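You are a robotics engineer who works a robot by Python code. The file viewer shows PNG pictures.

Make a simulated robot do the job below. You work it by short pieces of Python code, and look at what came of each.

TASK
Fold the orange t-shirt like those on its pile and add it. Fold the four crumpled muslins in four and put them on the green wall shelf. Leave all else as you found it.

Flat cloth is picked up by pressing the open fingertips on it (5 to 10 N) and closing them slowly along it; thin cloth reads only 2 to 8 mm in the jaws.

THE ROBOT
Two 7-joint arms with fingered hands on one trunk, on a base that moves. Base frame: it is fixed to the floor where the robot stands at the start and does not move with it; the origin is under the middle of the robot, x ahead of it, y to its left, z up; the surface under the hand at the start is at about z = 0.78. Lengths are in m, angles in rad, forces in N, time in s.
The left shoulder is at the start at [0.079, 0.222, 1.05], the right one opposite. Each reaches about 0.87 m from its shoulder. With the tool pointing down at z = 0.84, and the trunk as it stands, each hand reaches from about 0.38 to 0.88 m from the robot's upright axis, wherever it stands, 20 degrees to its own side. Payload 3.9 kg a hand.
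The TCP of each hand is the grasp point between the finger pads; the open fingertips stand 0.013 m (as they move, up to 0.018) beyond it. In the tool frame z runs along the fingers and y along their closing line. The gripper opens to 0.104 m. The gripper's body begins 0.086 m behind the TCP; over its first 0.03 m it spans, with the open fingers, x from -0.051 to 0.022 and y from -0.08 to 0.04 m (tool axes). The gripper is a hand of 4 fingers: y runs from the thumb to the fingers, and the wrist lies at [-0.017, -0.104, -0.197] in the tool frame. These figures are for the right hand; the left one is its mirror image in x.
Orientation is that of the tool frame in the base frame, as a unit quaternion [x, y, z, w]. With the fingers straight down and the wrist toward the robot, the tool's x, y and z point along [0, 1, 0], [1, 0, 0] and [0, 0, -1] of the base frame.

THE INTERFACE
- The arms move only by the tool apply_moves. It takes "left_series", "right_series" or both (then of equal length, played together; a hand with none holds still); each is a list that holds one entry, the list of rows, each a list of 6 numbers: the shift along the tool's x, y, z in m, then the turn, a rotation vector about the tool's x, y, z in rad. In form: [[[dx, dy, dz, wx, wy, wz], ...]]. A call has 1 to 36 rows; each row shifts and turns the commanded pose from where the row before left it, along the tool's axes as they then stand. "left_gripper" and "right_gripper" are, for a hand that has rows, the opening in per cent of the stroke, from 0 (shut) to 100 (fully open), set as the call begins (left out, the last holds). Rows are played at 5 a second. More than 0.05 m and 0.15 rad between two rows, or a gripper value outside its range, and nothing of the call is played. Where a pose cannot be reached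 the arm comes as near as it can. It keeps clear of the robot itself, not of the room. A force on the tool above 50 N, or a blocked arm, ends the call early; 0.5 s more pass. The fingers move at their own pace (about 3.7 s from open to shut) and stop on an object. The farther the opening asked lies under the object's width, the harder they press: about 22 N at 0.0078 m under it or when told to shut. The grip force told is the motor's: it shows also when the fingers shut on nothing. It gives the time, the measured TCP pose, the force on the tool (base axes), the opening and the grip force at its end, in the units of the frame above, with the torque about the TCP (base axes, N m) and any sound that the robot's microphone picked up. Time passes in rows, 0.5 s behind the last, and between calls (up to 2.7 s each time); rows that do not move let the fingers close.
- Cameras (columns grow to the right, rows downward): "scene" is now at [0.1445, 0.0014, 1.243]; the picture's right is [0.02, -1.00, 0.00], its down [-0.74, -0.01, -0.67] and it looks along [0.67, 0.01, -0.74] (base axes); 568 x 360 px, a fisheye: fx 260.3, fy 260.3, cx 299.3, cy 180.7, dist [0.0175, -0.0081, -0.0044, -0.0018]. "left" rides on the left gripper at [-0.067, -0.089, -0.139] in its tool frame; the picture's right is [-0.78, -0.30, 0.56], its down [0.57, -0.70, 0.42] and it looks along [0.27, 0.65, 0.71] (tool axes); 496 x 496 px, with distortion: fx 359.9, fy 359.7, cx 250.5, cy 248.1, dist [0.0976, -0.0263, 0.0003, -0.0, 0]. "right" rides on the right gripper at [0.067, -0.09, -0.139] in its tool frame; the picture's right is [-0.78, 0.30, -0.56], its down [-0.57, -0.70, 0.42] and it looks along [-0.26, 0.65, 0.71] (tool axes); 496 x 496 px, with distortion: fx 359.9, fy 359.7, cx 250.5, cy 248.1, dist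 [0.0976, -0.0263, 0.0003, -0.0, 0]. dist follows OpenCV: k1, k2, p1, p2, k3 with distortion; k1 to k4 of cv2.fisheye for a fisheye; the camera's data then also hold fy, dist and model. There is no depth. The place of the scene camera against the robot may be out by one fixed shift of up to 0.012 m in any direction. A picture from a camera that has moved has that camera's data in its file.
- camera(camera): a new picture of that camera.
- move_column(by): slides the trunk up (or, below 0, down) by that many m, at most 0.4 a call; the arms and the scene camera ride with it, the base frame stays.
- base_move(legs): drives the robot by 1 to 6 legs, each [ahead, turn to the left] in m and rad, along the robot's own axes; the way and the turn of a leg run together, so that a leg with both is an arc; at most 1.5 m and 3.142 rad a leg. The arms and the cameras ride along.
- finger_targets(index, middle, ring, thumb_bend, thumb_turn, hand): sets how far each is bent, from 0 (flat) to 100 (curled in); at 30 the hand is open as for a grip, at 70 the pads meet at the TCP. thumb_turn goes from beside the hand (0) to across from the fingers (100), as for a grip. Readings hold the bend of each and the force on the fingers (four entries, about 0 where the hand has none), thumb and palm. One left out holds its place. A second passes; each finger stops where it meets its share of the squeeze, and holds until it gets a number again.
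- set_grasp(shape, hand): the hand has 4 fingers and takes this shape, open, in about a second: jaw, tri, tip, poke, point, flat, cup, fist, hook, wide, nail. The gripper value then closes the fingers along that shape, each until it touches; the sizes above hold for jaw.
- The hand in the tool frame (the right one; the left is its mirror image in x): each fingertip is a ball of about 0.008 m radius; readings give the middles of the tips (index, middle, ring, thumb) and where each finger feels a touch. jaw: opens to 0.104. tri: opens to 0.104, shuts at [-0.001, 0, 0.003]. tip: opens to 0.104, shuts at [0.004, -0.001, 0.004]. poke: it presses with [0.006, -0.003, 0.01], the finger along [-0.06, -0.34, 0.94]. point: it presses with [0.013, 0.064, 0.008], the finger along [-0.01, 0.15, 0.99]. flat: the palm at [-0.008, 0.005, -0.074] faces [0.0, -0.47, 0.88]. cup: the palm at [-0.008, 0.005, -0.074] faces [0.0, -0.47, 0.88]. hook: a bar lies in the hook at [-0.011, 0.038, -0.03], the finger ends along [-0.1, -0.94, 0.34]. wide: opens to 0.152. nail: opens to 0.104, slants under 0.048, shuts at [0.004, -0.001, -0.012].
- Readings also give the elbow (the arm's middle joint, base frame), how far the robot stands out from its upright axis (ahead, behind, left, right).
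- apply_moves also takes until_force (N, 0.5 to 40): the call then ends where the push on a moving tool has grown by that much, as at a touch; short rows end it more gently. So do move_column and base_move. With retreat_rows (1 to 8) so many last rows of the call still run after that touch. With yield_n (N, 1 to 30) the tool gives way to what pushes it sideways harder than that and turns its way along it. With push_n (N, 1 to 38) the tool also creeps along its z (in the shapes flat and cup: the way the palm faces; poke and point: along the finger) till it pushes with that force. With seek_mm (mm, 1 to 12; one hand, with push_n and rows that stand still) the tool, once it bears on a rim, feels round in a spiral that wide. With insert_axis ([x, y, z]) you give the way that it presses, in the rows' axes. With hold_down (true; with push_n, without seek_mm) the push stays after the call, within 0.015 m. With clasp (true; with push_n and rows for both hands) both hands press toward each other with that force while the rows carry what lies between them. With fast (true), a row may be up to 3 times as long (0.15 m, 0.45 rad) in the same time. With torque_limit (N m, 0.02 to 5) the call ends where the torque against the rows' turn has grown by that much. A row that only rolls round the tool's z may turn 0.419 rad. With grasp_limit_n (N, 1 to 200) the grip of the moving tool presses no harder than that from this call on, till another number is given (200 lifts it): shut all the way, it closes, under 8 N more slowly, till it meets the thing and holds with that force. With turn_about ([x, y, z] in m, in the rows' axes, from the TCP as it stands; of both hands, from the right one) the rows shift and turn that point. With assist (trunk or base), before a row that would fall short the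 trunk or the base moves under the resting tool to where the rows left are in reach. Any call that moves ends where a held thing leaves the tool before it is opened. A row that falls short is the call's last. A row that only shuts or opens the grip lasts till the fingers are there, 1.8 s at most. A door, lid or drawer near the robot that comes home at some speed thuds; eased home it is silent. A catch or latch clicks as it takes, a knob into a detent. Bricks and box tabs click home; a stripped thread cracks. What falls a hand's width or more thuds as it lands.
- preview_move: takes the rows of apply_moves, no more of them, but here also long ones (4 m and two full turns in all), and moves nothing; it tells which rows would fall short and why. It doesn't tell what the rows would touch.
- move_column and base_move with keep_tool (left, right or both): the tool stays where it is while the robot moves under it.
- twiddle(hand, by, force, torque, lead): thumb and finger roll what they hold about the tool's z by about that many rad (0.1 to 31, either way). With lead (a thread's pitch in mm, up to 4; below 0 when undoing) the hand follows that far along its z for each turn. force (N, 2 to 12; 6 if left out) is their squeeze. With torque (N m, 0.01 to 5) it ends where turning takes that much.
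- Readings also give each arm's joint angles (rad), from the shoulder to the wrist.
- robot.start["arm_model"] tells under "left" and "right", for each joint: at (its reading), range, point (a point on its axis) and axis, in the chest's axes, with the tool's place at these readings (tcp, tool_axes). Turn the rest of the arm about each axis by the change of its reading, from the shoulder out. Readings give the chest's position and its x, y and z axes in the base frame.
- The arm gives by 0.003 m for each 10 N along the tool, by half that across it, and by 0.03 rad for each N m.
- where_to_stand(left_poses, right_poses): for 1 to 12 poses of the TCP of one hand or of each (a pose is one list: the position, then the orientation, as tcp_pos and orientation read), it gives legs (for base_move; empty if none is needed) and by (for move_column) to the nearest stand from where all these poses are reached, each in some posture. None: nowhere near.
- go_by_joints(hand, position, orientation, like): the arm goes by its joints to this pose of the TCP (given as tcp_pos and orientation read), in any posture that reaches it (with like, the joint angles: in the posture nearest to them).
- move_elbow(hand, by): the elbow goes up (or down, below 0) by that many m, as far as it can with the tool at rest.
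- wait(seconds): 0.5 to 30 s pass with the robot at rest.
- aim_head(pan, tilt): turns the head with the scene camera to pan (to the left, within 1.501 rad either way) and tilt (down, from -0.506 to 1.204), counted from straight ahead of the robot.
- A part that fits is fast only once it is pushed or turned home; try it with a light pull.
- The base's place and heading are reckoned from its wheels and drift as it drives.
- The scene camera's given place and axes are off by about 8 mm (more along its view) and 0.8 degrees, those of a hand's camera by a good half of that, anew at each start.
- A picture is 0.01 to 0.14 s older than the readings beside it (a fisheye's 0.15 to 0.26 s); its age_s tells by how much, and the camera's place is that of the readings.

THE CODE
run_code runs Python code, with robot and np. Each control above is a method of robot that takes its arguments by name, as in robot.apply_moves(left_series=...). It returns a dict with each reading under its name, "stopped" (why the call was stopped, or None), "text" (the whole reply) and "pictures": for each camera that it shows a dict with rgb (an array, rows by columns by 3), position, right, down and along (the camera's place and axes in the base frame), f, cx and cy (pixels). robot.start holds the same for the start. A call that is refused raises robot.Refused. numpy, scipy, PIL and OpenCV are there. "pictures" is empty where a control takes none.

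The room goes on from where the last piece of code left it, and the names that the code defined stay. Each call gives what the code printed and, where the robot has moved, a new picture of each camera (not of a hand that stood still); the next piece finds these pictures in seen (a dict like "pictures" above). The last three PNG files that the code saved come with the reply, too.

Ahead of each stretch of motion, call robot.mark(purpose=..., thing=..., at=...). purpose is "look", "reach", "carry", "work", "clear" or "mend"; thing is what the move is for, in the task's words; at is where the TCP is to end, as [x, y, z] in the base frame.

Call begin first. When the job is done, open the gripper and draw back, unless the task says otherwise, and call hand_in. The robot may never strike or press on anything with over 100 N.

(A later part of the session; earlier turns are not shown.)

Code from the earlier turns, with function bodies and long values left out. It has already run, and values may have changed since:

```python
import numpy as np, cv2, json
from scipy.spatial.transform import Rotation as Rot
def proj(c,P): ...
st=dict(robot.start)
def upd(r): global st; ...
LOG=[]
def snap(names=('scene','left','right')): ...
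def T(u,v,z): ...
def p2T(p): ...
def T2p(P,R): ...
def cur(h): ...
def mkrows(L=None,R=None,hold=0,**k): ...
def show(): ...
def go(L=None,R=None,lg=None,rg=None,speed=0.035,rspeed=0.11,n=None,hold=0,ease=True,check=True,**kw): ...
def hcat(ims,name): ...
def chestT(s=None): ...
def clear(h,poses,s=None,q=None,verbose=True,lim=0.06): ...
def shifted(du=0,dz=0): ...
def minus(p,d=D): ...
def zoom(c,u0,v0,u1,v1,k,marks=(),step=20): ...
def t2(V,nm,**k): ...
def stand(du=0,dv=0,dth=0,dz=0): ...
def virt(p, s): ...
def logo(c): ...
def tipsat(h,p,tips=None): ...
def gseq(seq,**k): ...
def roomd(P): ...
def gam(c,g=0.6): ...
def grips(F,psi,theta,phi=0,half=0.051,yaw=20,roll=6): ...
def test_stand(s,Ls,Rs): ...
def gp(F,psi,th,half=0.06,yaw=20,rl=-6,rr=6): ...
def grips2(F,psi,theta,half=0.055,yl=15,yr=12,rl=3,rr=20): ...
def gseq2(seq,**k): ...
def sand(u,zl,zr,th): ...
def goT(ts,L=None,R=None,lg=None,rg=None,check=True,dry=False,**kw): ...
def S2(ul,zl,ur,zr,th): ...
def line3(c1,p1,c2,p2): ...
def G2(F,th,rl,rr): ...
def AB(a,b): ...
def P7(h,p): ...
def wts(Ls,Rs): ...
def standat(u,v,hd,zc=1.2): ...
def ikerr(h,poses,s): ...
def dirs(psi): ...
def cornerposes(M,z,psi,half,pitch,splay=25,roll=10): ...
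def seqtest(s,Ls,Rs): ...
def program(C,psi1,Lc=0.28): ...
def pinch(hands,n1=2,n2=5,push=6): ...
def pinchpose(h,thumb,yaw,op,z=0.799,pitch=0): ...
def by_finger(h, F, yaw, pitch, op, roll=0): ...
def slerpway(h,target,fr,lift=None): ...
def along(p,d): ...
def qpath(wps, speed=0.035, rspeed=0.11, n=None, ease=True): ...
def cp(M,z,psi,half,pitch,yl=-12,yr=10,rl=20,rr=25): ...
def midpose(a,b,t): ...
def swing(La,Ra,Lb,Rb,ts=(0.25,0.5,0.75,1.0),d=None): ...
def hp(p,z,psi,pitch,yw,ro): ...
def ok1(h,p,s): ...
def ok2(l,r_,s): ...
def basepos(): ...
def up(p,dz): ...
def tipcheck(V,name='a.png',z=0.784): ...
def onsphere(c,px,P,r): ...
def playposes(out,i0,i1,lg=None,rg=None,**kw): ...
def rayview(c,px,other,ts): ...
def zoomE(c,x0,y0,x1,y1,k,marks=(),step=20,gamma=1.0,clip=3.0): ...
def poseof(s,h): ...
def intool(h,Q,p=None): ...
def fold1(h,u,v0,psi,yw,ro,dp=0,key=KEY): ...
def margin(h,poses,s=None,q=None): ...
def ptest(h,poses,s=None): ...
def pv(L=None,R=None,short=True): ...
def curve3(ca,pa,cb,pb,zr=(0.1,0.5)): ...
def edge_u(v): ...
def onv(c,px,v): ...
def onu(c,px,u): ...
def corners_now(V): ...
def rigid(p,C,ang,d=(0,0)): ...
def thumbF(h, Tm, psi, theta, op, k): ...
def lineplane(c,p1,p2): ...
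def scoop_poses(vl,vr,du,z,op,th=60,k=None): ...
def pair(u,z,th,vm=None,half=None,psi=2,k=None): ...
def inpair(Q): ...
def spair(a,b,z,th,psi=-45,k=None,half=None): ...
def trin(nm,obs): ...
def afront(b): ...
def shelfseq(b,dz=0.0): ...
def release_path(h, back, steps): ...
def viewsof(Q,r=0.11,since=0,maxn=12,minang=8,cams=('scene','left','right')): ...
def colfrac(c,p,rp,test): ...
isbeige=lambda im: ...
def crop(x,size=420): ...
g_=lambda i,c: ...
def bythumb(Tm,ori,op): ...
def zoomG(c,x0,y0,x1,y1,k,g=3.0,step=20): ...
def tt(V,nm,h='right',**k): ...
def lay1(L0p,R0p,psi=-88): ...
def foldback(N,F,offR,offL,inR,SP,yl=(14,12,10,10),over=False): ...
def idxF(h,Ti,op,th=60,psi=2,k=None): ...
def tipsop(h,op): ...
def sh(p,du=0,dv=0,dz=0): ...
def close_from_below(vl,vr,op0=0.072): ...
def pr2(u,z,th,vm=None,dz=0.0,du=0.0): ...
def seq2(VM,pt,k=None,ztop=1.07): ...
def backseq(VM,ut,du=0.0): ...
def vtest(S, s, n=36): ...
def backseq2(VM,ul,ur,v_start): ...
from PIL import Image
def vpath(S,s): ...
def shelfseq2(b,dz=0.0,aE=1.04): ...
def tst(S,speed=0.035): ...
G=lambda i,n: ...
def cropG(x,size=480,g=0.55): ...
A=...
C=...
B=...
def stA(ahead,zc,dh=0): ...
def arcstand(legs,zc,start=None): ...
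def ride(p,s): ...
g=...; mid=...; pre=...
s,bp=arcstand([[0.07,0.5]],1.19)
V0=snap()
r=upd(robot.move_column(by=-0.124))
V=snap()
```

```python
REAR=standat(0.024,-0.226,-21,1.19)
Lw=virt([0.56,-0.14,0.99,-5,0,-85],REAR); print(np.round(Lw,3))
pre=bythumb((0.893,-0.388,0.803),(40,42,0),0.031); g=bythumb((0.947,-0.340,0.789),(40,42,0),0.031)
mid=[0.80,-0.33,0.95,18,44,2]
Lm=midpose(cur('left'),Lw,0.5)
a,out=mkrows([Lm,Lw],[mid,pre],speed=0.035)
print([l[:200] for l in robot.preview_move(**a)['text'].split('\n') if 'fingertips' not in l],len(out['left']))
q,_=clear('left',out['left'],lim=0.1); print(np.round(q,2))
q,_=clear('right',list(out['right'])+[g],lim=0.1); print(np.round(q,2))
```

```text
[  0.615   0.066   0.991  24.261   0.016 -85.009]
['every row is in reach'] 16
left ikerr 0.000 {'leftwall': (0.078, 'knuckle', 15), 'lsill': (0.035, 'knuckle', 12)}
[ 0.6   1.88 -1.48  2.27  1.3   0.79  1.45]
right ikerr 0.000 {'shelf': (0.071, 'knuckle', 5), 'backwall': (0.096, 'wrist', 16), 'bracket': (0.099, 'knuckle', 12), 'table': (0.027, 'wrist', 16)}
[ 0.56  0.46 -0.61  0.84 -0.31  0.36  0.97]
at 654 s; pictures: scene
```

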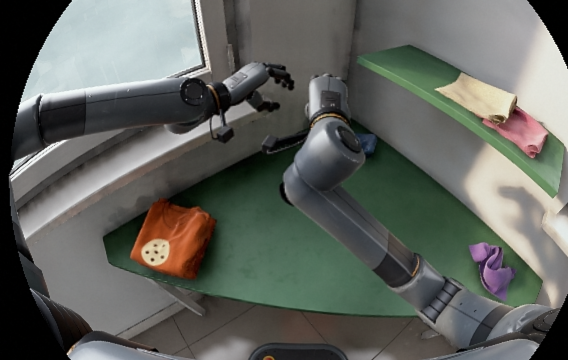

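```python
Lw=[0.62,0.0,1.01,15,0,-85]; Lm=midpose(cur('left'),Lw,0.5)
a,out=mkrows([Lm,Lw],[mid,pre],speed=0.035); clear('left',out['left'],lim=0.1)
r=go(L=[Lm,Lw],R=[mid,pre],rg=30); print(r['stopped']); show()
V=snap(); V1=V
hcat([zoomE(V['right'],100,150,400,450,3,marks=[A,B,C],clip=2)],'h.png')
```

```text
left ikerr 0.000 {'lsill': (0.065, 'knuckle', 12)}
None
left [  0.622   -0.0007   1.008   14.7539   0.0409 -84.7779] F [1.5, 0.2, 0.7] open 0.0346 grip 0.0 ff [0.1, 0.0, 0.0, 0.1, 0.0, 0.1] elb [0.225 0.245 1.248] q [0.572, 1.826, -1.351, 2.323, 1.201, 0.67, 1.504]
right [ 0.9062 -0.3781  0.8193 39.9067 42.1823  0.061 ] F [0.4, 0.0, 0.3] open 0.0322 grip 0.1 ff [0.0, 0.1, 0.0, 0.0, 0.0, 0.0] elb [ 0.433 -0.618  0.974] q [0.332, 0.651, -0.571, 1.194, -0.33, 0.302, 1.038]
clock 658.2 chest [0.2733, -0.1865, 1.1905] base [0.272, -0.1829, 0.505]
at 658 s; pictures: scene, right, left, h.png
```

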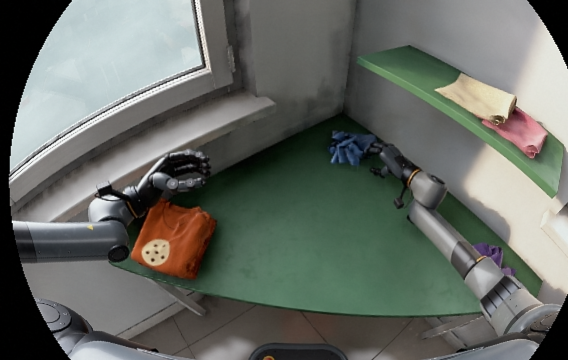

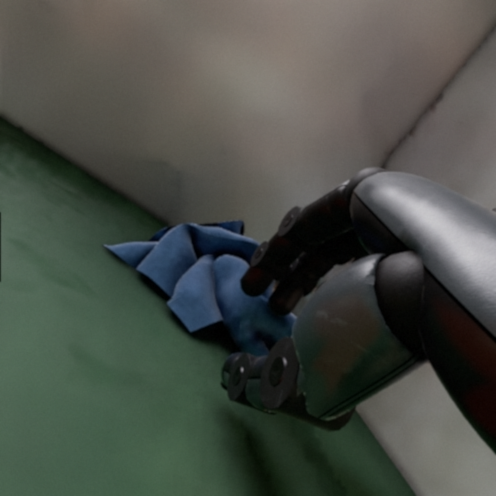

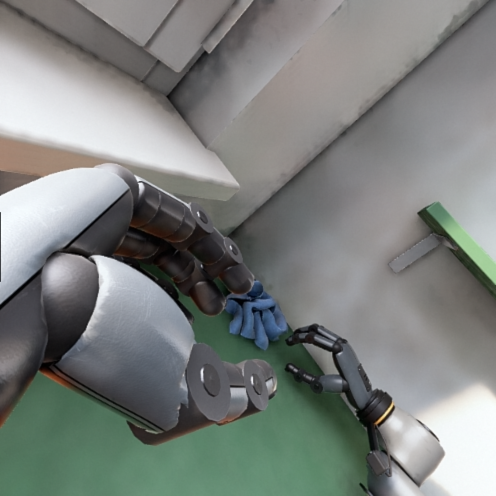

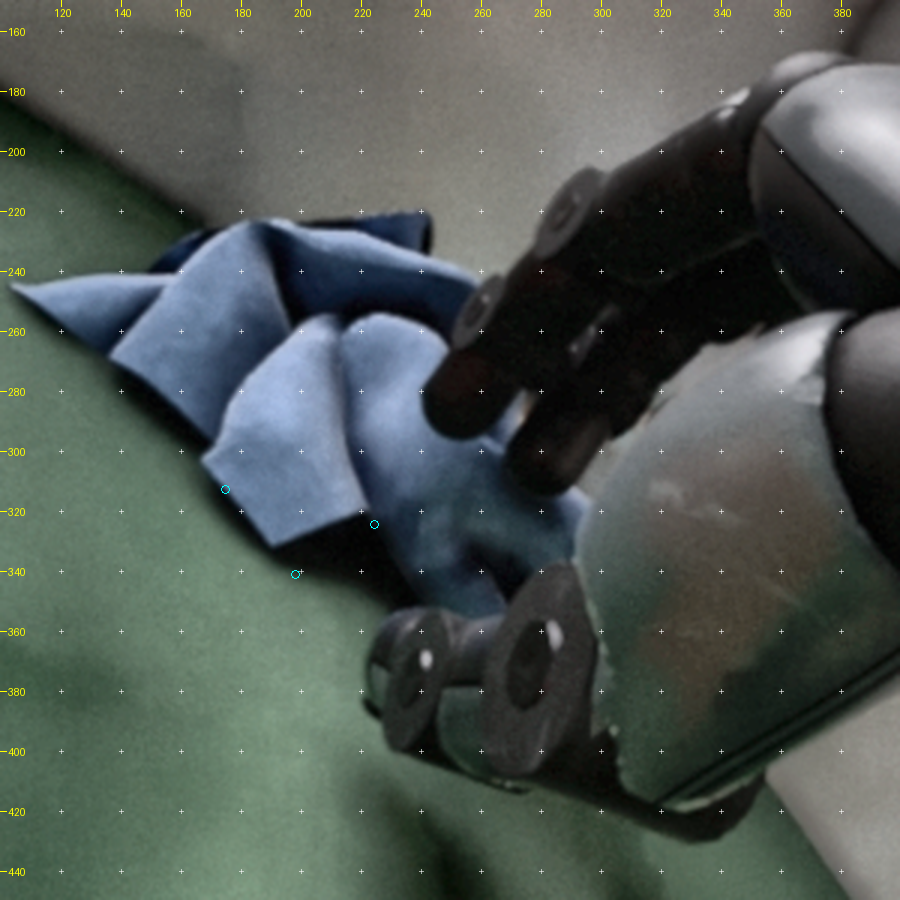

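```python
tp=tipsat('right',cur('right')) if 0 else None
print([k for k in st if 'right' in k])
th=np.array(along(cur('right'),[0,-0.0322/2-0.009,0.002])); print(np.round(th,4))
hcat([zoomE(V['left'],215,275,325,395,7,marks=[A,B,C,th],clip=2,step=10),zoomE(V['scene'],320,120,400,185,10,marks=[A,B,C,th],clip=2,step=10)],'h.png')
```

```text
['right_tcp_pos', 'right_orientation', 'right_ft_force', 'right_torque', 'right_opening', 'right_gripper_force', 'right_shape', 'right_bend', 'right_finger forces', 'right_fingertips', 'right_joint angles', 'right_elbow', "right joints allow a turn about the tool's z of", 'right_mean force', 'stopped in row 8 (right hand)', 'right_touch', 'stopped in row 4 (right hand)']
[ 0.893  -0.3891  0.801  39.9067 42.1823  0.061 ]
at 658 s; pictures: h.png
```

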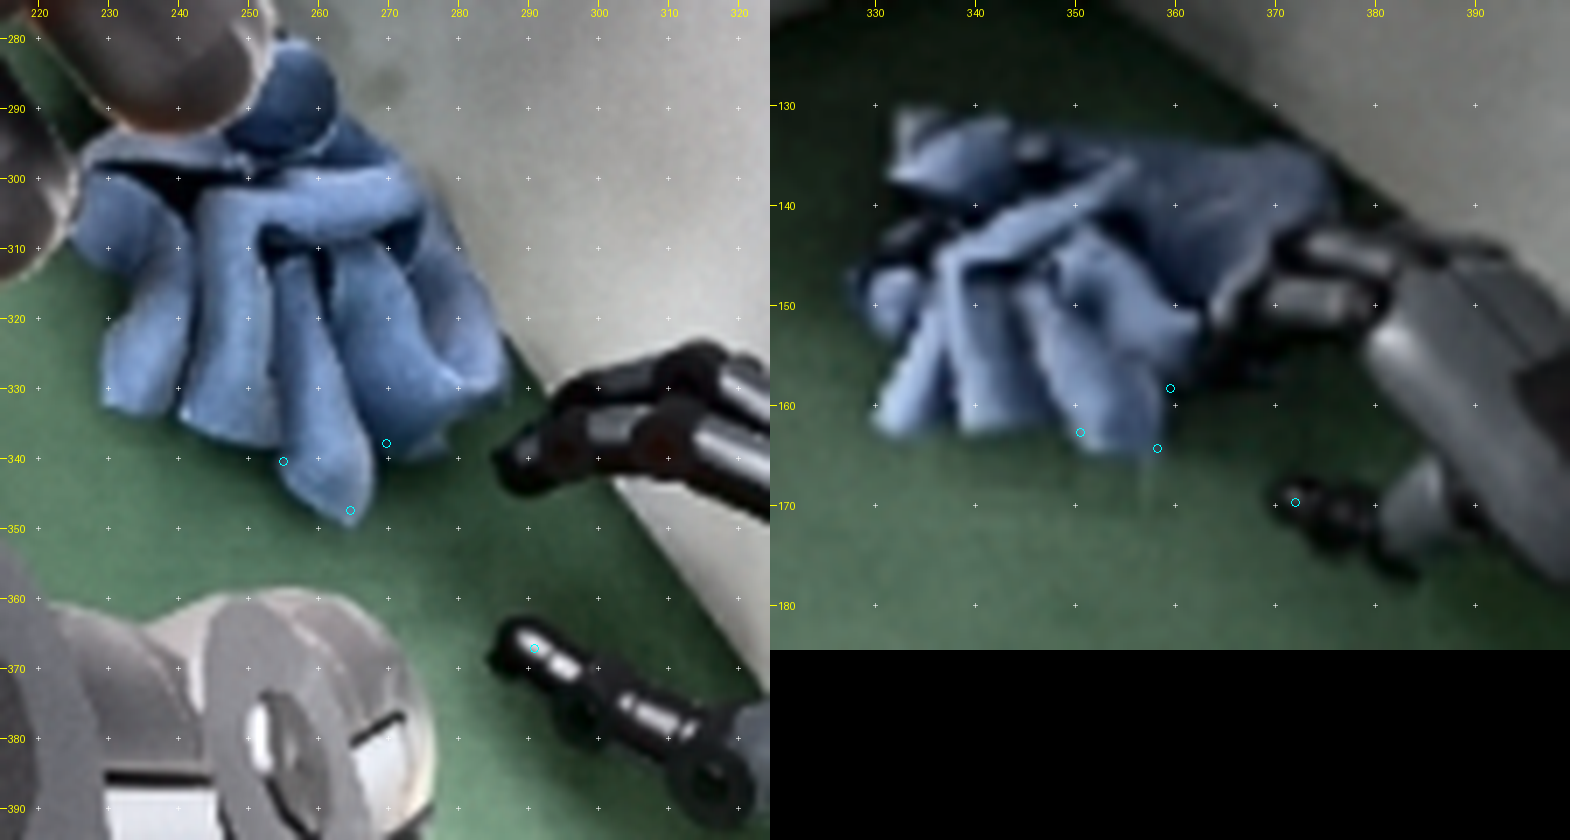

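```python
A=trin('tip',[(V['right'],(190.5,331)),(V['left'],(264.8+1.3,349.8-0.5)),(V['scene'],(357.3,165))])
C=trin('kink',[(V['right'],(222,321)),(V['left'],(267.7+1.3,339.5-0.5))])
B=trin('left',[(V['right'],(167,303)),(V['left'],(255+1.3,341.5-0.5)),(V['scene'],(350.3,164))])
print(np.round(tipsat('right',cur('right')),4))
print(np.round(proj(V['right'],T(*th[:3])),1))
```

```text
tip [ 0.919 -0.344  0.786] ab [0.893 0.406] [[0.2, -0.6], [-0.0, -0.1], [0.0, 0.1]]
kink [ 0.939 -0.348  0.796] ab [0.91  0.418] [[-1.6, 0.7], [0.5, -0.4]]
left [ 0.922 -0.32   0.786] ab [0.878 0.426] [[1.4, 0.6], [0.2, 1.3], [-0.5, -0.5]]
[[ 0.9153 -0.358   0.8316]
 [ 0.9291 -0.3729  0.8328]
 [ 0.9411 -0.391   0.8339]
 [ 0.8939 -0.3881  0.8011]]
[239.2 374.9]
at 658 s; pictures: none, as the robot has not moved
```

```python
trin('tongue apex',[(V['right'],(209,255)),(V['left'],(258.3,310.5))])
trin('lobe apex',[(V['right'],(226,255)),(V['left'],(268,309))])
trin('flap apex',[(V['right'],(186,223)),(V['left'],(246,302))])
o=curve3(V['right'],[(172,292),(180,275),(195,262)],V['left'],[(256.3,340),(256,325),(256,312)],zr=(0.15,0.35))
for q,d in o: print(np.round(q,3),round(d,1))
o=curve3(V['right'],[(215,300),(212,280),(212,262)],V['left'],[(268.8,338),(266,328),(261,312)],zr=(0.15,0.35))
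for q,d in o: print(np.round(q,3),round(d,1))
for op in (0.04,0.0):
    g=bythumb((0.936,-0.335,0.789 if op else 0.80),(45,44,0),op)
    tips=np.array([[0.0095,op/2+0.0085,0.0035],[-0.011,op/2+0.0085,0.004],[-0.032,op/2+0.0085,0],[0,-op/2-0.009,0.002]])
    print(np.round(tipsat('right',g,tips),3)); print(pv(R=[g])); clear('right',[g])
```

```text
tongue apex [ 0.963 -0.298  0.817] ab [0.892 0.47 ] [[0.4, -0.4], [-0.1, 0.1]]
lobe apex [ 0.964 -0.31   0.828] ab [0.901 0.462] [[3.4, -2.2], [-1.2, 0.9]]
flap apex [ 0.962 -0.264  0.821] ab [0.867 0.493] [[-2.5, 1.3], [1.0, -0.8]]
[ 0.926 -0.314  0.791] 0.0
[ 0.935 -0.306  0.8  ] 0.0
[ 0.951 -0.299  0.809] 0.0
[ 0.941 -0.335  0.803] 0.0
[ 0.944 -0.322  0.81 ] 0.0
[ 0.953 -0.309  0.817] 0.0
[[ 0.959 -0.298  0.828]
 [ 0.974 -0.313  0.828]
 [ 0.987 -0.329  0.83 ]
 [ 0.936 -0.335  0.789]]
['every row is in reach']
right ikerr 0.000 {'table': (0.023, 'wrist', 0)}
[[ 0.939 -0.319  0.811]
 [ 0.954 -0.333  0.811]
 [ 0.967 -0.35   0.814]
 [ 0.936 -0.335  0.8  ]]
['every row is in reach']
right ikerr 0.000 {'table': (0.02, 'wrist', 0)}
at 658 s; pictures: scene
```

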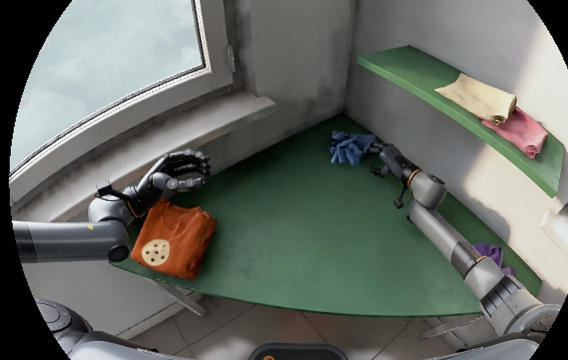

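```python
P=[((0.917,-0.381,0.792),0.045),((0.934,-0.359,0.7895),0.056),((0.936,-0.343,0.7895),0.057),((0.933,-0.333,0.7925),0.057)]
S=[bythumb(p,(45,44,0),op) for p,op in P]
clear('right',S)
r=goT([0.8,1.4,2.0,2.6],R=S,rg=55); print(r['stopped']); show()
V=snap()
hcat([zoomE(V['right'],100,200,400,496,3,clip=2),zoomE(V['left'],215,275,325,395,7,clip=2,step=10)],'h.png')
```

```text
right ikerr 0.000 {'table': (0.027, 'wrist', 0)}
None
left [  0.6218  -0.0002   1.0084  14.7894   0.0797 -84.8531] F [1.4, 0.2, 0.6] open 0.0346 grip 0.0 ff [0.0, 0.0, 0.0, 0.0, 0.0, 0.1] elb [0.225 0.246 1.249] q [0.572, 1.827, -1.351, 2.323, 1.203, 0.67, 1.504]
right [ 0.9527 -0.3154  0.8224 45.4053 43.5309 -0.3814] F [1.0, -1.2, 4.0] open 0.0605 grip 3.4 ff [0.1, 0.0, 0.0, 0.0, 3.8, 0.1] elb [ 0.493 -0.557  0.989] q [0.585, 0.501, -0.675, 0.853, -0.283, 0.438, 0.991]
clock 661.3 chest [0.2727, -0.1868, 1.1905] base [0.2721, -0.1829, 0.505]
at 661 s; pictures: scene, right, h.png
```

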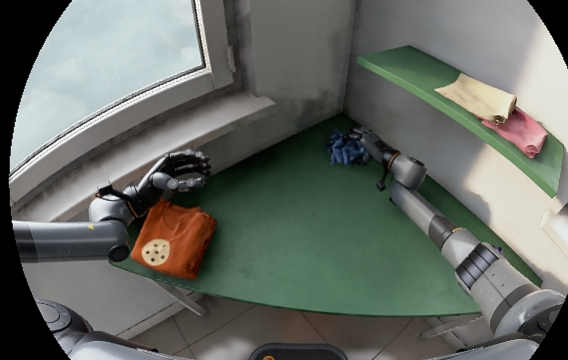

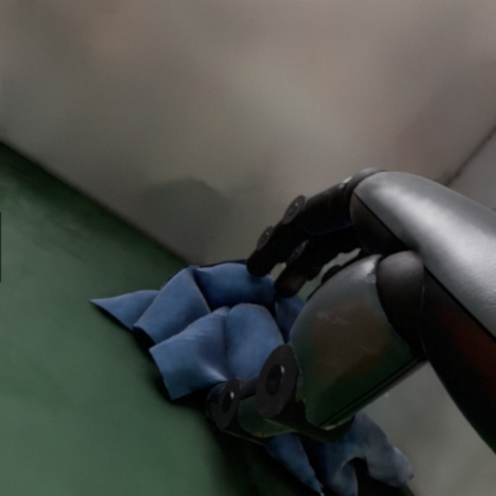

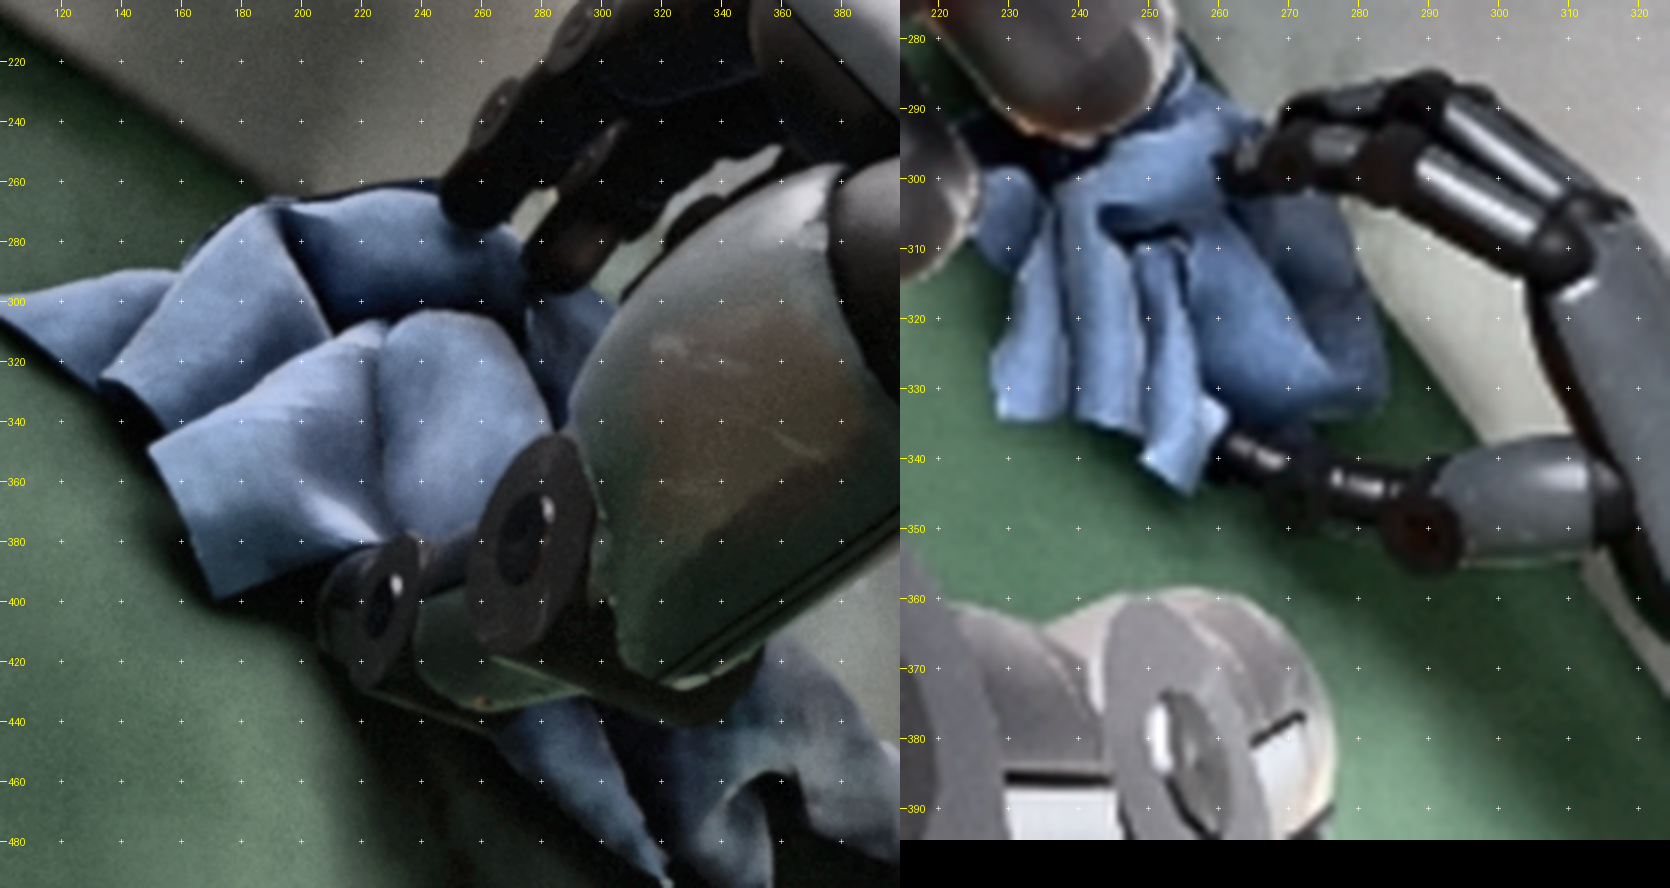

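```python
A=trin('tip',[(V['right'],(172,399)),(V['left'],(255.8+1.3,345-0.5))])
B=trin('left',[(V['right'],(149,350)),(V['left'],(249+1.3,340-0.5))])
C=trin('kink',[(V['right'],(228,380)),(V['left'],(261+1.3,333.5-0.5))])
print(np.round(tipsat('right',cur('right')),4),st['right_touch'])
hcat([zoomG(V['right'],130,320,290,460,6,g=0.55)],'h.png')
```

```text
tip [ 0.917 -0.319  0.786] ab [0.874 0.422] [[1.9, -1.4], [-0.3, 0.4]]
left [ 0.914 -0.297  0.791] ab [0.856 0.436] [[-0.3, 0.2], [0.1, -0.1]]
kink [ 0.939 -0.325  0.799] ab [0.894 0.434] [[-0.8, 0.5], [0.2, -0.2]]
[[ 0.9656 -0.2879  0.8442]
 [ 0.9806 -0.303   0.8443]
 [ 0.9945 -0.3191  0.8492]
 [ 0.9341 -0.3339  0.7935]] [None, None, None, [0.0056, -0.0438, 0.0133]]
at 661 s; pictures: h.png
```

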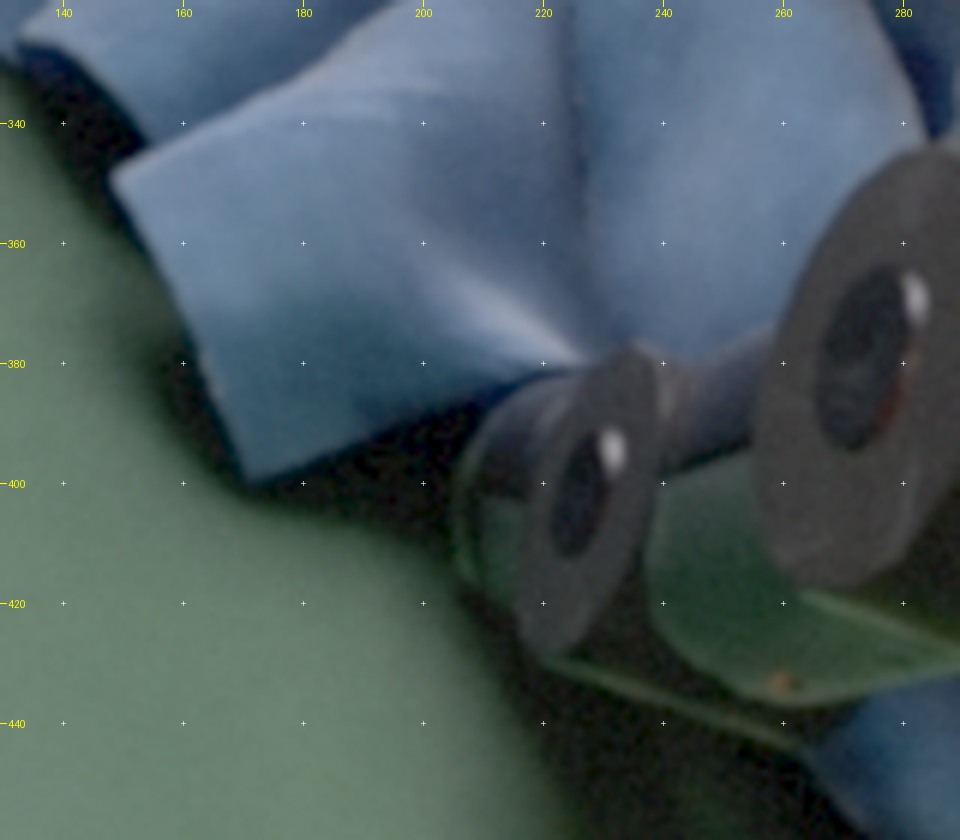

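```python
def tipsmodel(op): return np.array([[0.007+0.048*op,op/2+0.008,0.004],[-0.011,op/2+0.008,0.004],[-0.03-0.048*op,op/2+0.008,0],[0,-op/2-0.009,0.002]])
for ori in [(78,24,-22),(70,24,-22),(70,24,-15),(62,24,-15)]:
    g=bythumb((0.933,-0.333,0.794),ori,0.0)
    print(ori,pv(R=[midpose(cur('right'),g,0.5),g])); q,_=clear('right',[midpose(cur('right'),g,0.5),g],lim=0.09); print(np.round(q,2))
    for op in(0.03,0.015,0): print(op,np.round(tipsat('right',bythumb((0.933,-0.333,0.794),ori,op),tipsmodel(op))[:3],3).tolist())
```

```text
(78, 24, -22) ['every row is in reach']
right ikerr 0.000 {'shelf': (0.05, 'elbow', 1), 'backwall': (0.089, 'wrist', 0), 'bracket': (0.064, 'wrist', 1), 'table': (0.045, 'thumb', 1)}
[ 0.77  0.65 -1.01  0.77 -0.5   0.6   1.  ]
0.03 [[0.935, -0.288, 0.809], [0.952, -0.294, 0.815], [0.969, -0.302, 0.826]]
0.015 [[0.933, -0.301, 0.803], [0.95, -0.308, 0.809], [0.965, -0.315, 0.819]]
0 [[0.931, -0.315, 0.797], [0.947, -0.321, 0.803], [0.962, -0.329, 0.813]]
(70, 24, -22) ['every row is in reach']
right ikerr 0.000 {'shelf': (0.051, 'elbow', 1), 'bracket': (0.074, 'wrist', 1), 'table': (0.045, 'thumb', 1)}
[ 0.71  0.69 -1.    0.92 -0.52  0.39  1.09]
0.03 [[0.942, -0.288, 0.809], [0.958, -0.297, 0.815], [0.972, -0.308, 0.826]]
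0.015 [[0.938, -0.302, 0.803], [0.953, -0.31, 0.809], [0.967, -0.32, 0.819]]
0 [[0.934, -0.315, 0.797], [0.948, -0.323, 0.803], [0.962, -0.333, 0.813]]
(70, 24, -15) ['every row is in reach']
right ikerr 0.000 {'shelf': (0.042, 'elbow', 1), 'bracket': (0.058, 'wrist', 1), 'table': (0.047, 'thumb', 1)}
[ 0.79  0.67 -1.07  0.79 -0.48  0.55  1.17]
0.03 [[0.941, -0.288, 0.809], [0.958, -0.297, 0.814], [0.974, -0.307, 0.822]]
0.015 [[0.937, -0.302, 0.803], [0.953, -0.31, 0.808], [0.969, -0.319, 0.816]]
0 [[0.933, -0.315, 0.797], [0.949, -0.323, 0.802], [0.964, -0.332, 0.81]]
(62, 24, -15) ['every row is in reach']
right ikerr 0.000 {'shelf': (0.04, 'elbow', 1), 'bracket': (0.068, 'wrist', 1), 'table': (0.047, 'thumb', 1)}
[ 0.75  0.72 -1.07  0.93 -0.49  0.34  1.26]
0.03 [[0.947, -0.29, 0.809], [0.963, -0.301, 0.814], [0.978, -0.313, 0.822]]
0.015 [[0.941, -0.303, 0.803], [0.956, -0.313, 0.808], [0.971, -0.324, 0.816]]
0 [[0.935, -0.315, 0.797], [0.95, -0.325, 0.802], [0.964, -0.336, 0.81]]
at 661 s; pictures: scene
```

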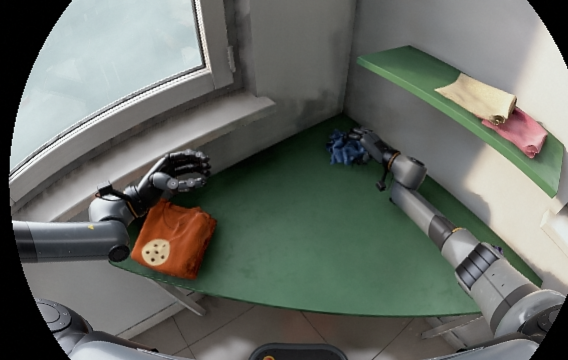

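```python
S=[bythumb((0.9338,-0.3335,0.7945),(56,38,-8),0.050),bythumb((0.9335,-0.333,0.7945),(70,29,-18),0.037),bythumb((0.933,-0.3325,0.7945),(76,25,-22),0.031)]
r=goT([0.6,1.2,1.8],R=S,rg=30); print(r['stopped']); show()
V=snap(); print(np.round(tipsat('right',cur('right')),4),st['right_touch'])
hcat([zoomG(V['right'],100,220,360,460,4,g=0.6),zoomE(V['left'],215,275,325,395,7,clip=2,step=10)],'h.png')
```

```text
None
left [  0.6221  -0.0004   1.0082  14.7539   0.0409 -84.7779] F [1.4, 0.1, 0.5] open 0.0346 grip 0.0 ff [0.1, 0.0, 0.0, 0.0, 0.1, 0.0] elb [0.225 0.246 1.249] q [0.572, 1.827, -1.351, 2.323, 1.203, 0.67, 1.504]
right [  0.9364  -0.3114   0.8044  75.9585  25.6322 -21.8565] F [0.6, -0.2, 2.2] open 0.0139 grip 0.9 ff [0.0, 0.1, 0.0, 0.0, 2.0, 0.0] elb [ 0.526 -0.573  1.032] q [0.756, 0.635, -0.988, 0.805, -0.489, 0.543, 1.014]
clock 663.6 chest [0.2731, -0.1866, 1.1906] base [0.2721, -0.1829, 0.505]
[[ 0.9346 -0.296   0.8044]
 [ 0.9511 -0.3018  0.8101]
 [ 0.9638 -0.3159  0.8171]
 [ 0.9339 -0.3244  0.7959]] [None, None, None, [0.0039, -0.0201, 0.0131]]
at 664 s; pictures: scene, right, h.png
```

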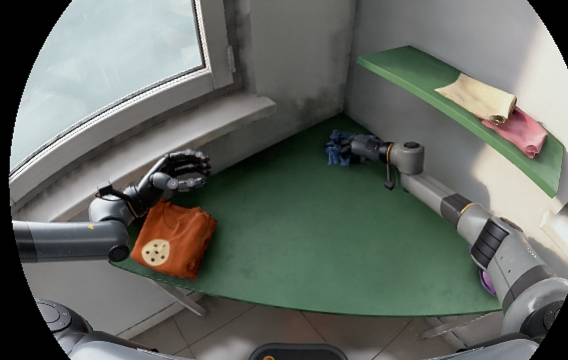

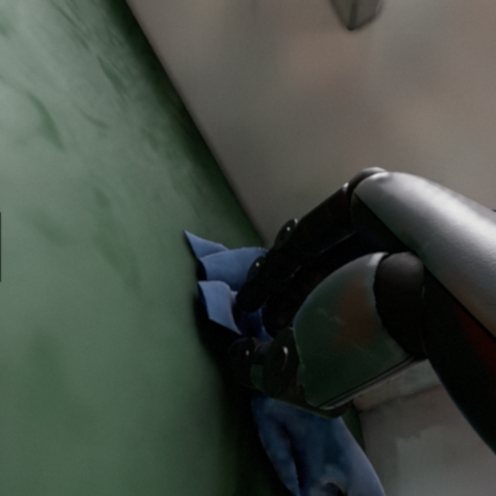

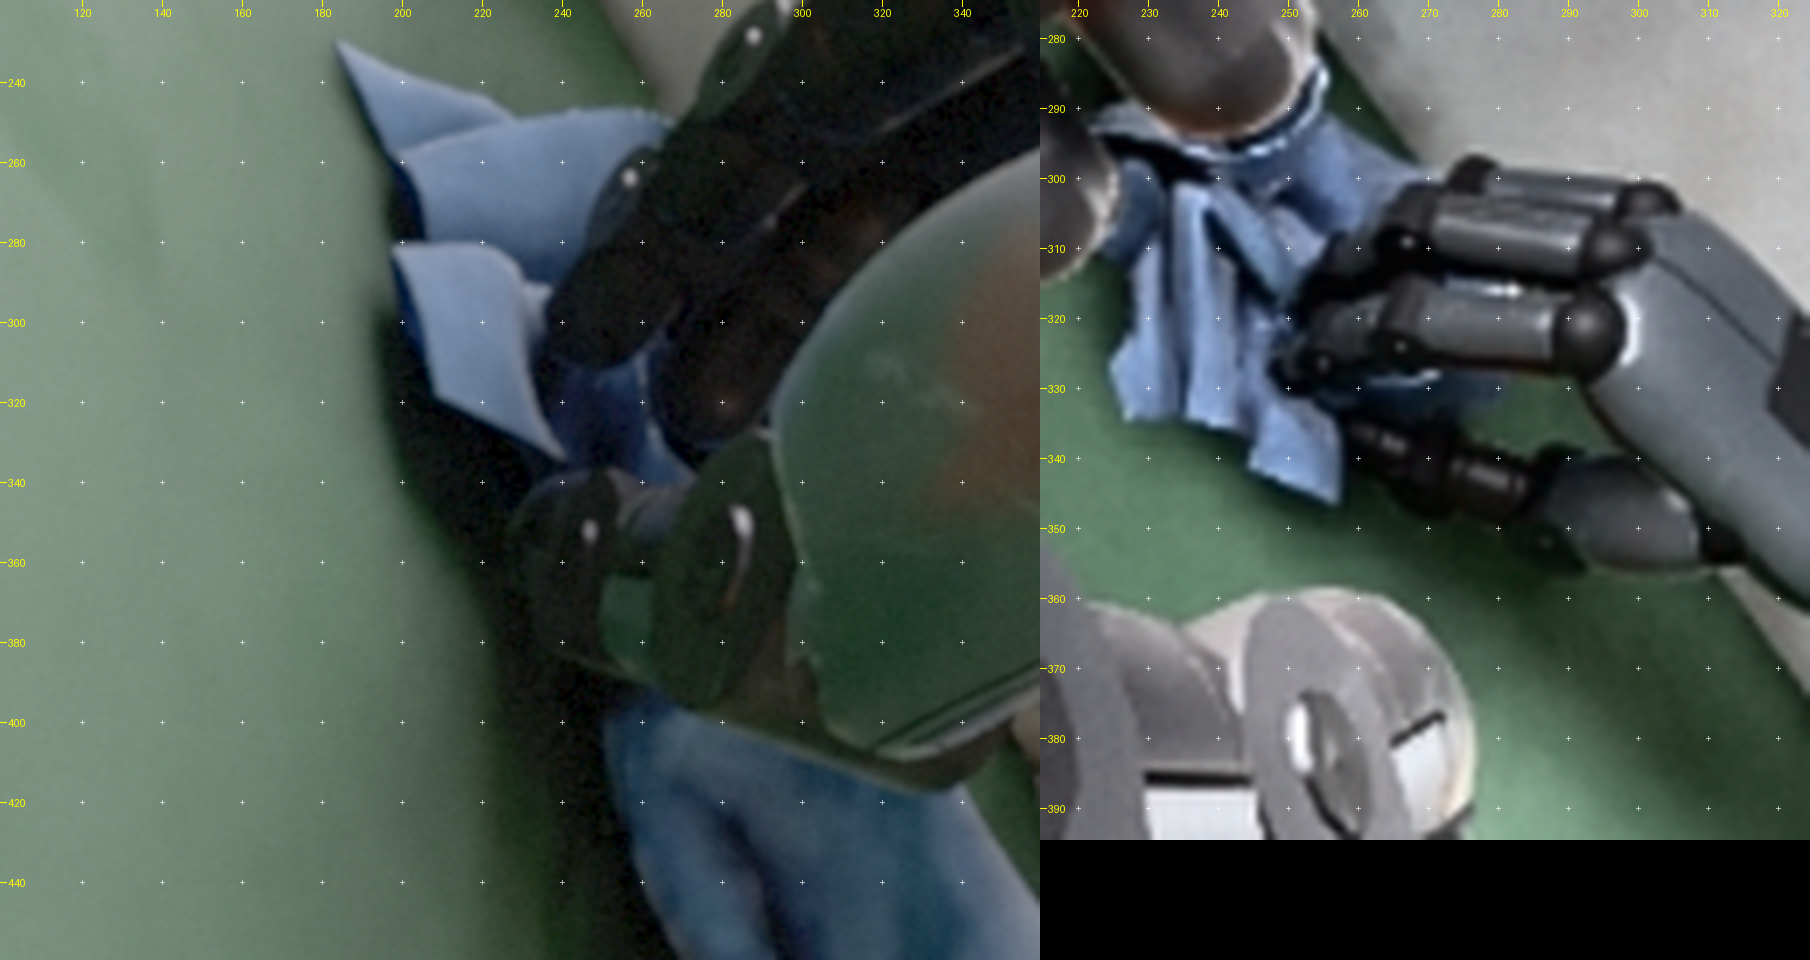

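```python
A=trin('tip',[(V['right'],(208,318)),(V['left'],(257+1.3,346-0.5))])
C=trin('kink',[(V['right'],(240,334)),(V['left'],(257+1.3,335-0.5))])
p=np.array(cur('right'))
r=goT([0.8,1.6],R=[sh(p,-0.001,-0.001,0.0005),sh(p,-0.001,-0.001,0.001)],rg=0); print(r['stopped']); show()
V=snap(); print(np.round(tipsat('right',cur('right')),4),st['right_touch'])
hcat([zoomG(V['right'],100,220,360,460,4,g=0.6),zoomE(V['left'],215,275,325,395,7,clip=2,step=10)],'h.png')
```

```text
tip [ 0.907 -0.313  0.793] ab [0.863 0.42 ] [[0.0, -0.1], [0.0, 0.0]]
kink [ 0.93  -0.314  0.797] ab [0.879 0.435] [[-0.1, -0.1], [0.1, 0.0]]
None
left [  0.6223  -0.0003   1.0081  14.7539   0.0409 -84.7779] F [1.3, 0.0, 0.5] open 0.0346 grip 0.0 ff [0.0, 0.1, 0.0, 0.0, 0.0, 0.1] elb [0.225 0.246 1.249] q [0.572, 1.827, -1.351, 2.323, 1.203, 0.67, 1.504]
right [  0.9356  -0.3121   0.8049  75.8373  25.6547 -21.8302] F [0.3, -0.1, -0.1] open 0.0016 grip 22.3 ff [0.0, 0.0, 0.0, 0.0, 0.1, 0.1] elb [ 0.525 -0.575  1.033] q [0.752, 0.642, -0.988, 0.817, -0.49, 0.541, 1.019]
clock 665.7 chest [0.2733, -0.1864, 1.1905] base [0.272, -0.1829, 0.505]
[[ 0.932  -0.3054  0.8021]
 [ 0.9489 -0.3096  0.8086]
 [ 0.962  -0.3215  0.8164]
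 [ 0.9362 -0.3135  0.804 ]] [None, None, None, [0.0039, -0.0201, 0.0131]]
at 666 s; pictures: scene, right, h.png
```

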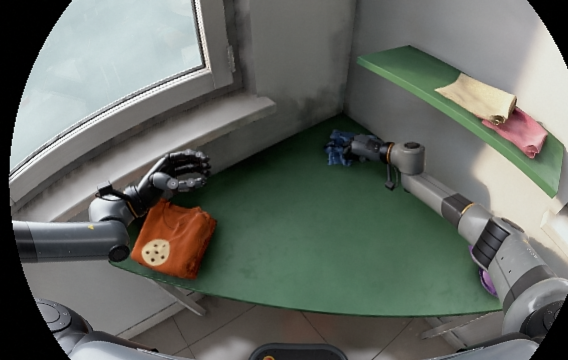

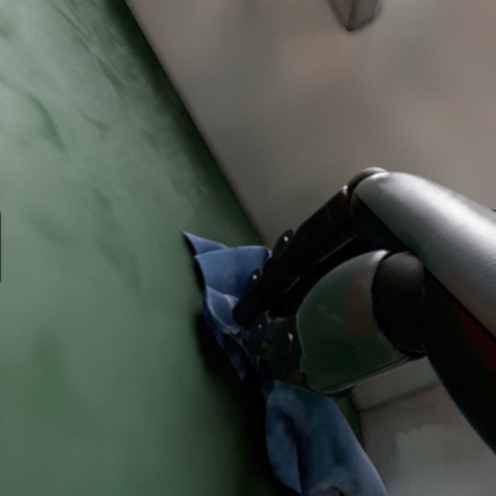

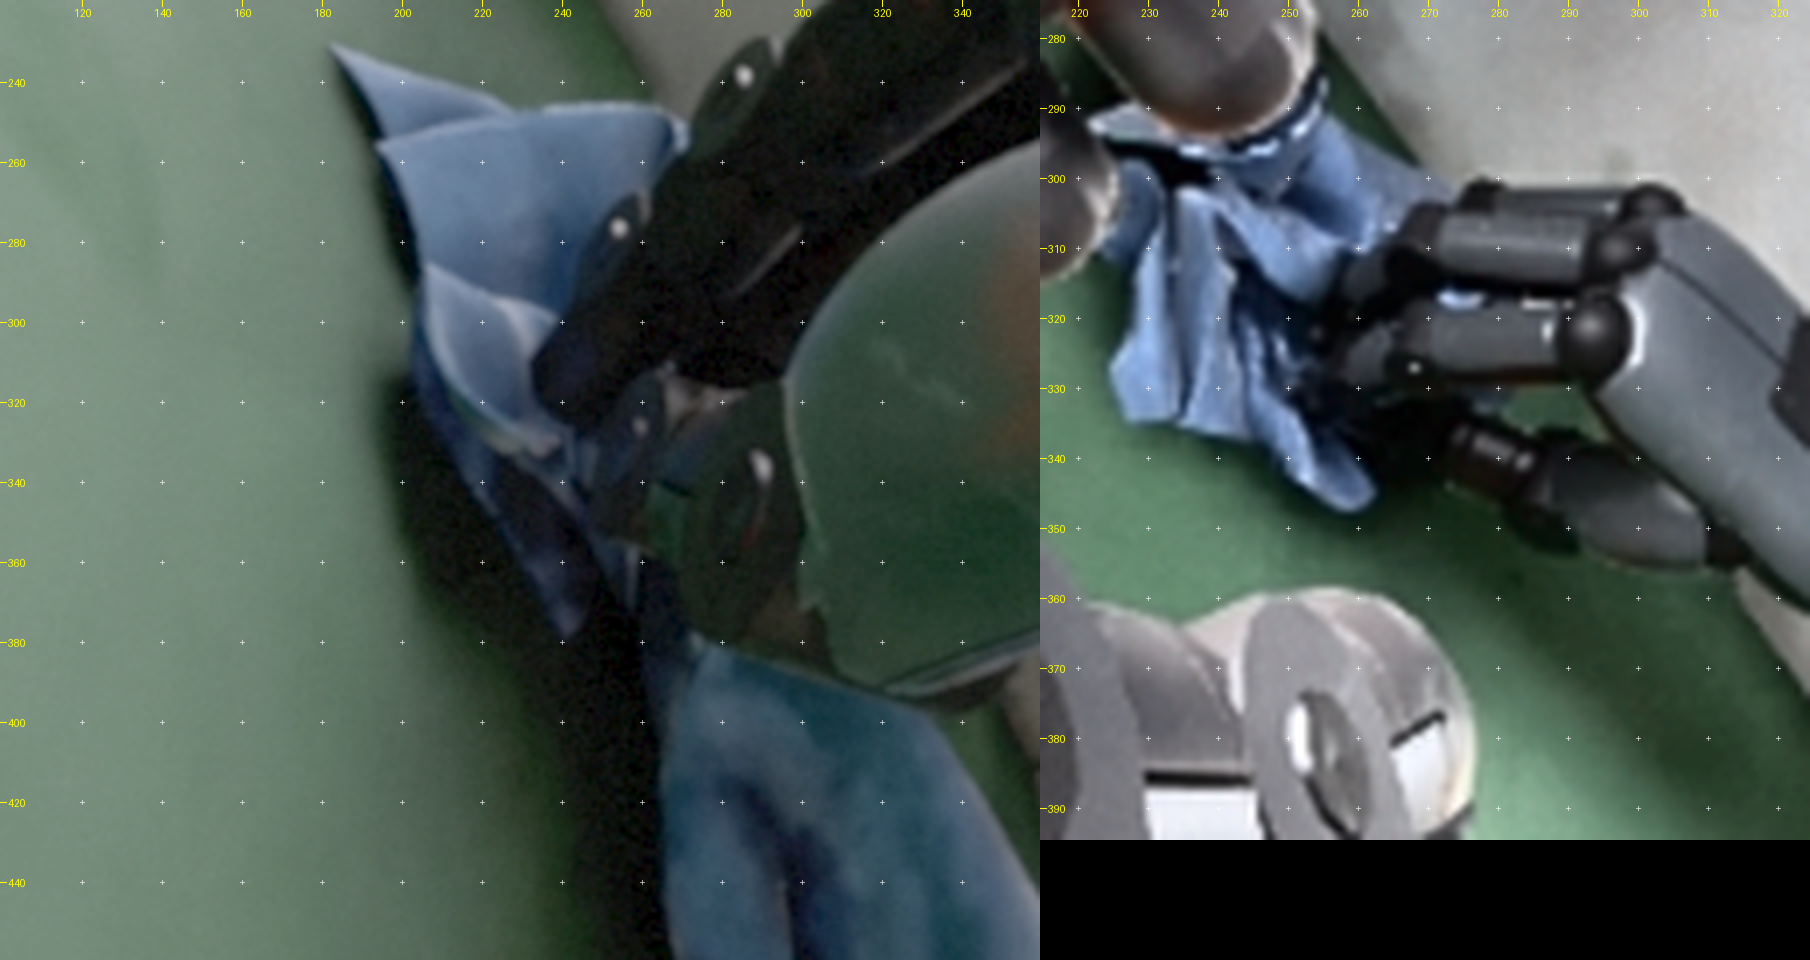

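```python
Rh=virt([0.615,-0.335,1.235,25,42,0],REAR); print(np.round(Rh,3))
S=[[0.915,-0.305,0.86,72,30,-16],[0.83,-0.25,0.97,62,38,-6],[0.775,-0.15,1.13,56,42,0],Rh]
a,out=mkrows(None,S,speed=0.035); clear('right',out['right'],lim=0.1)
robot.mark(purpose='carry',thing='blue muslin',at=list(T(*Rh[:3])))
r=go(R=S,speed=0.035); print(r['stopped']); show()
V=snap()
Image.fromarray(V['scene']['rgb']).resize((1136,720),Image.LANCZOS).save('s.png')
Image.fromarray(np.hstack([V['left']['rgb'],V['right']['rgb']])).resize((1984,992),Image.LANCZOS).save('h.png')
```

```text
[ 0.759 -0.077  1.235 54.257 41.99   0.006]
right ikerr 0.000 {'shelf': (-0.015, 'elbow', 10), 'bracket': (0.058, 'wrist', 1), 'table': (0.06, 'thumb', 0)}
STOPPED: stopped in row 10 (right hand): the arm was blocked (forearm on something outside); the commanded pose is now the measured one
stopped in row 10 (right hand): the arm was blocked (forearm on something outside); the commanded pose is now the measured one
left [  0.6221   0.0001   1.0074  14.8291  -0.0278 -84.8133] F [1.4, 0.1, 0.5] open 0.0346 grip 0.0 ff [0.0, 0.1, 0.1, 0.0, 0.1, 0.0] elb [0.225 0.245 1.248] q [0.571, 1.824, -1.351, 2.32, 1.201, 0.67, 1.504]
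right [ 0.8061 -0.2298  0.9854 60.1338 38.5575 -4.1957] F [0.2, -0.1, 0.2] open 0.0013 grip 22.6 ff [0.0, 0.0, 0.0, 0.0, 0.0, 0.0] elb [ 0.495 -0.68   1.109] q [0.75, 1.11, -1.073, 1.794, -0.485, 0.021, 1.642]
clock 669.2 chest [0.2734, -0.1866, 1.1906] base [0.2721, -0.1828, 0.505]
at 669 s; pictures: scene, right, s.png, h.png
```

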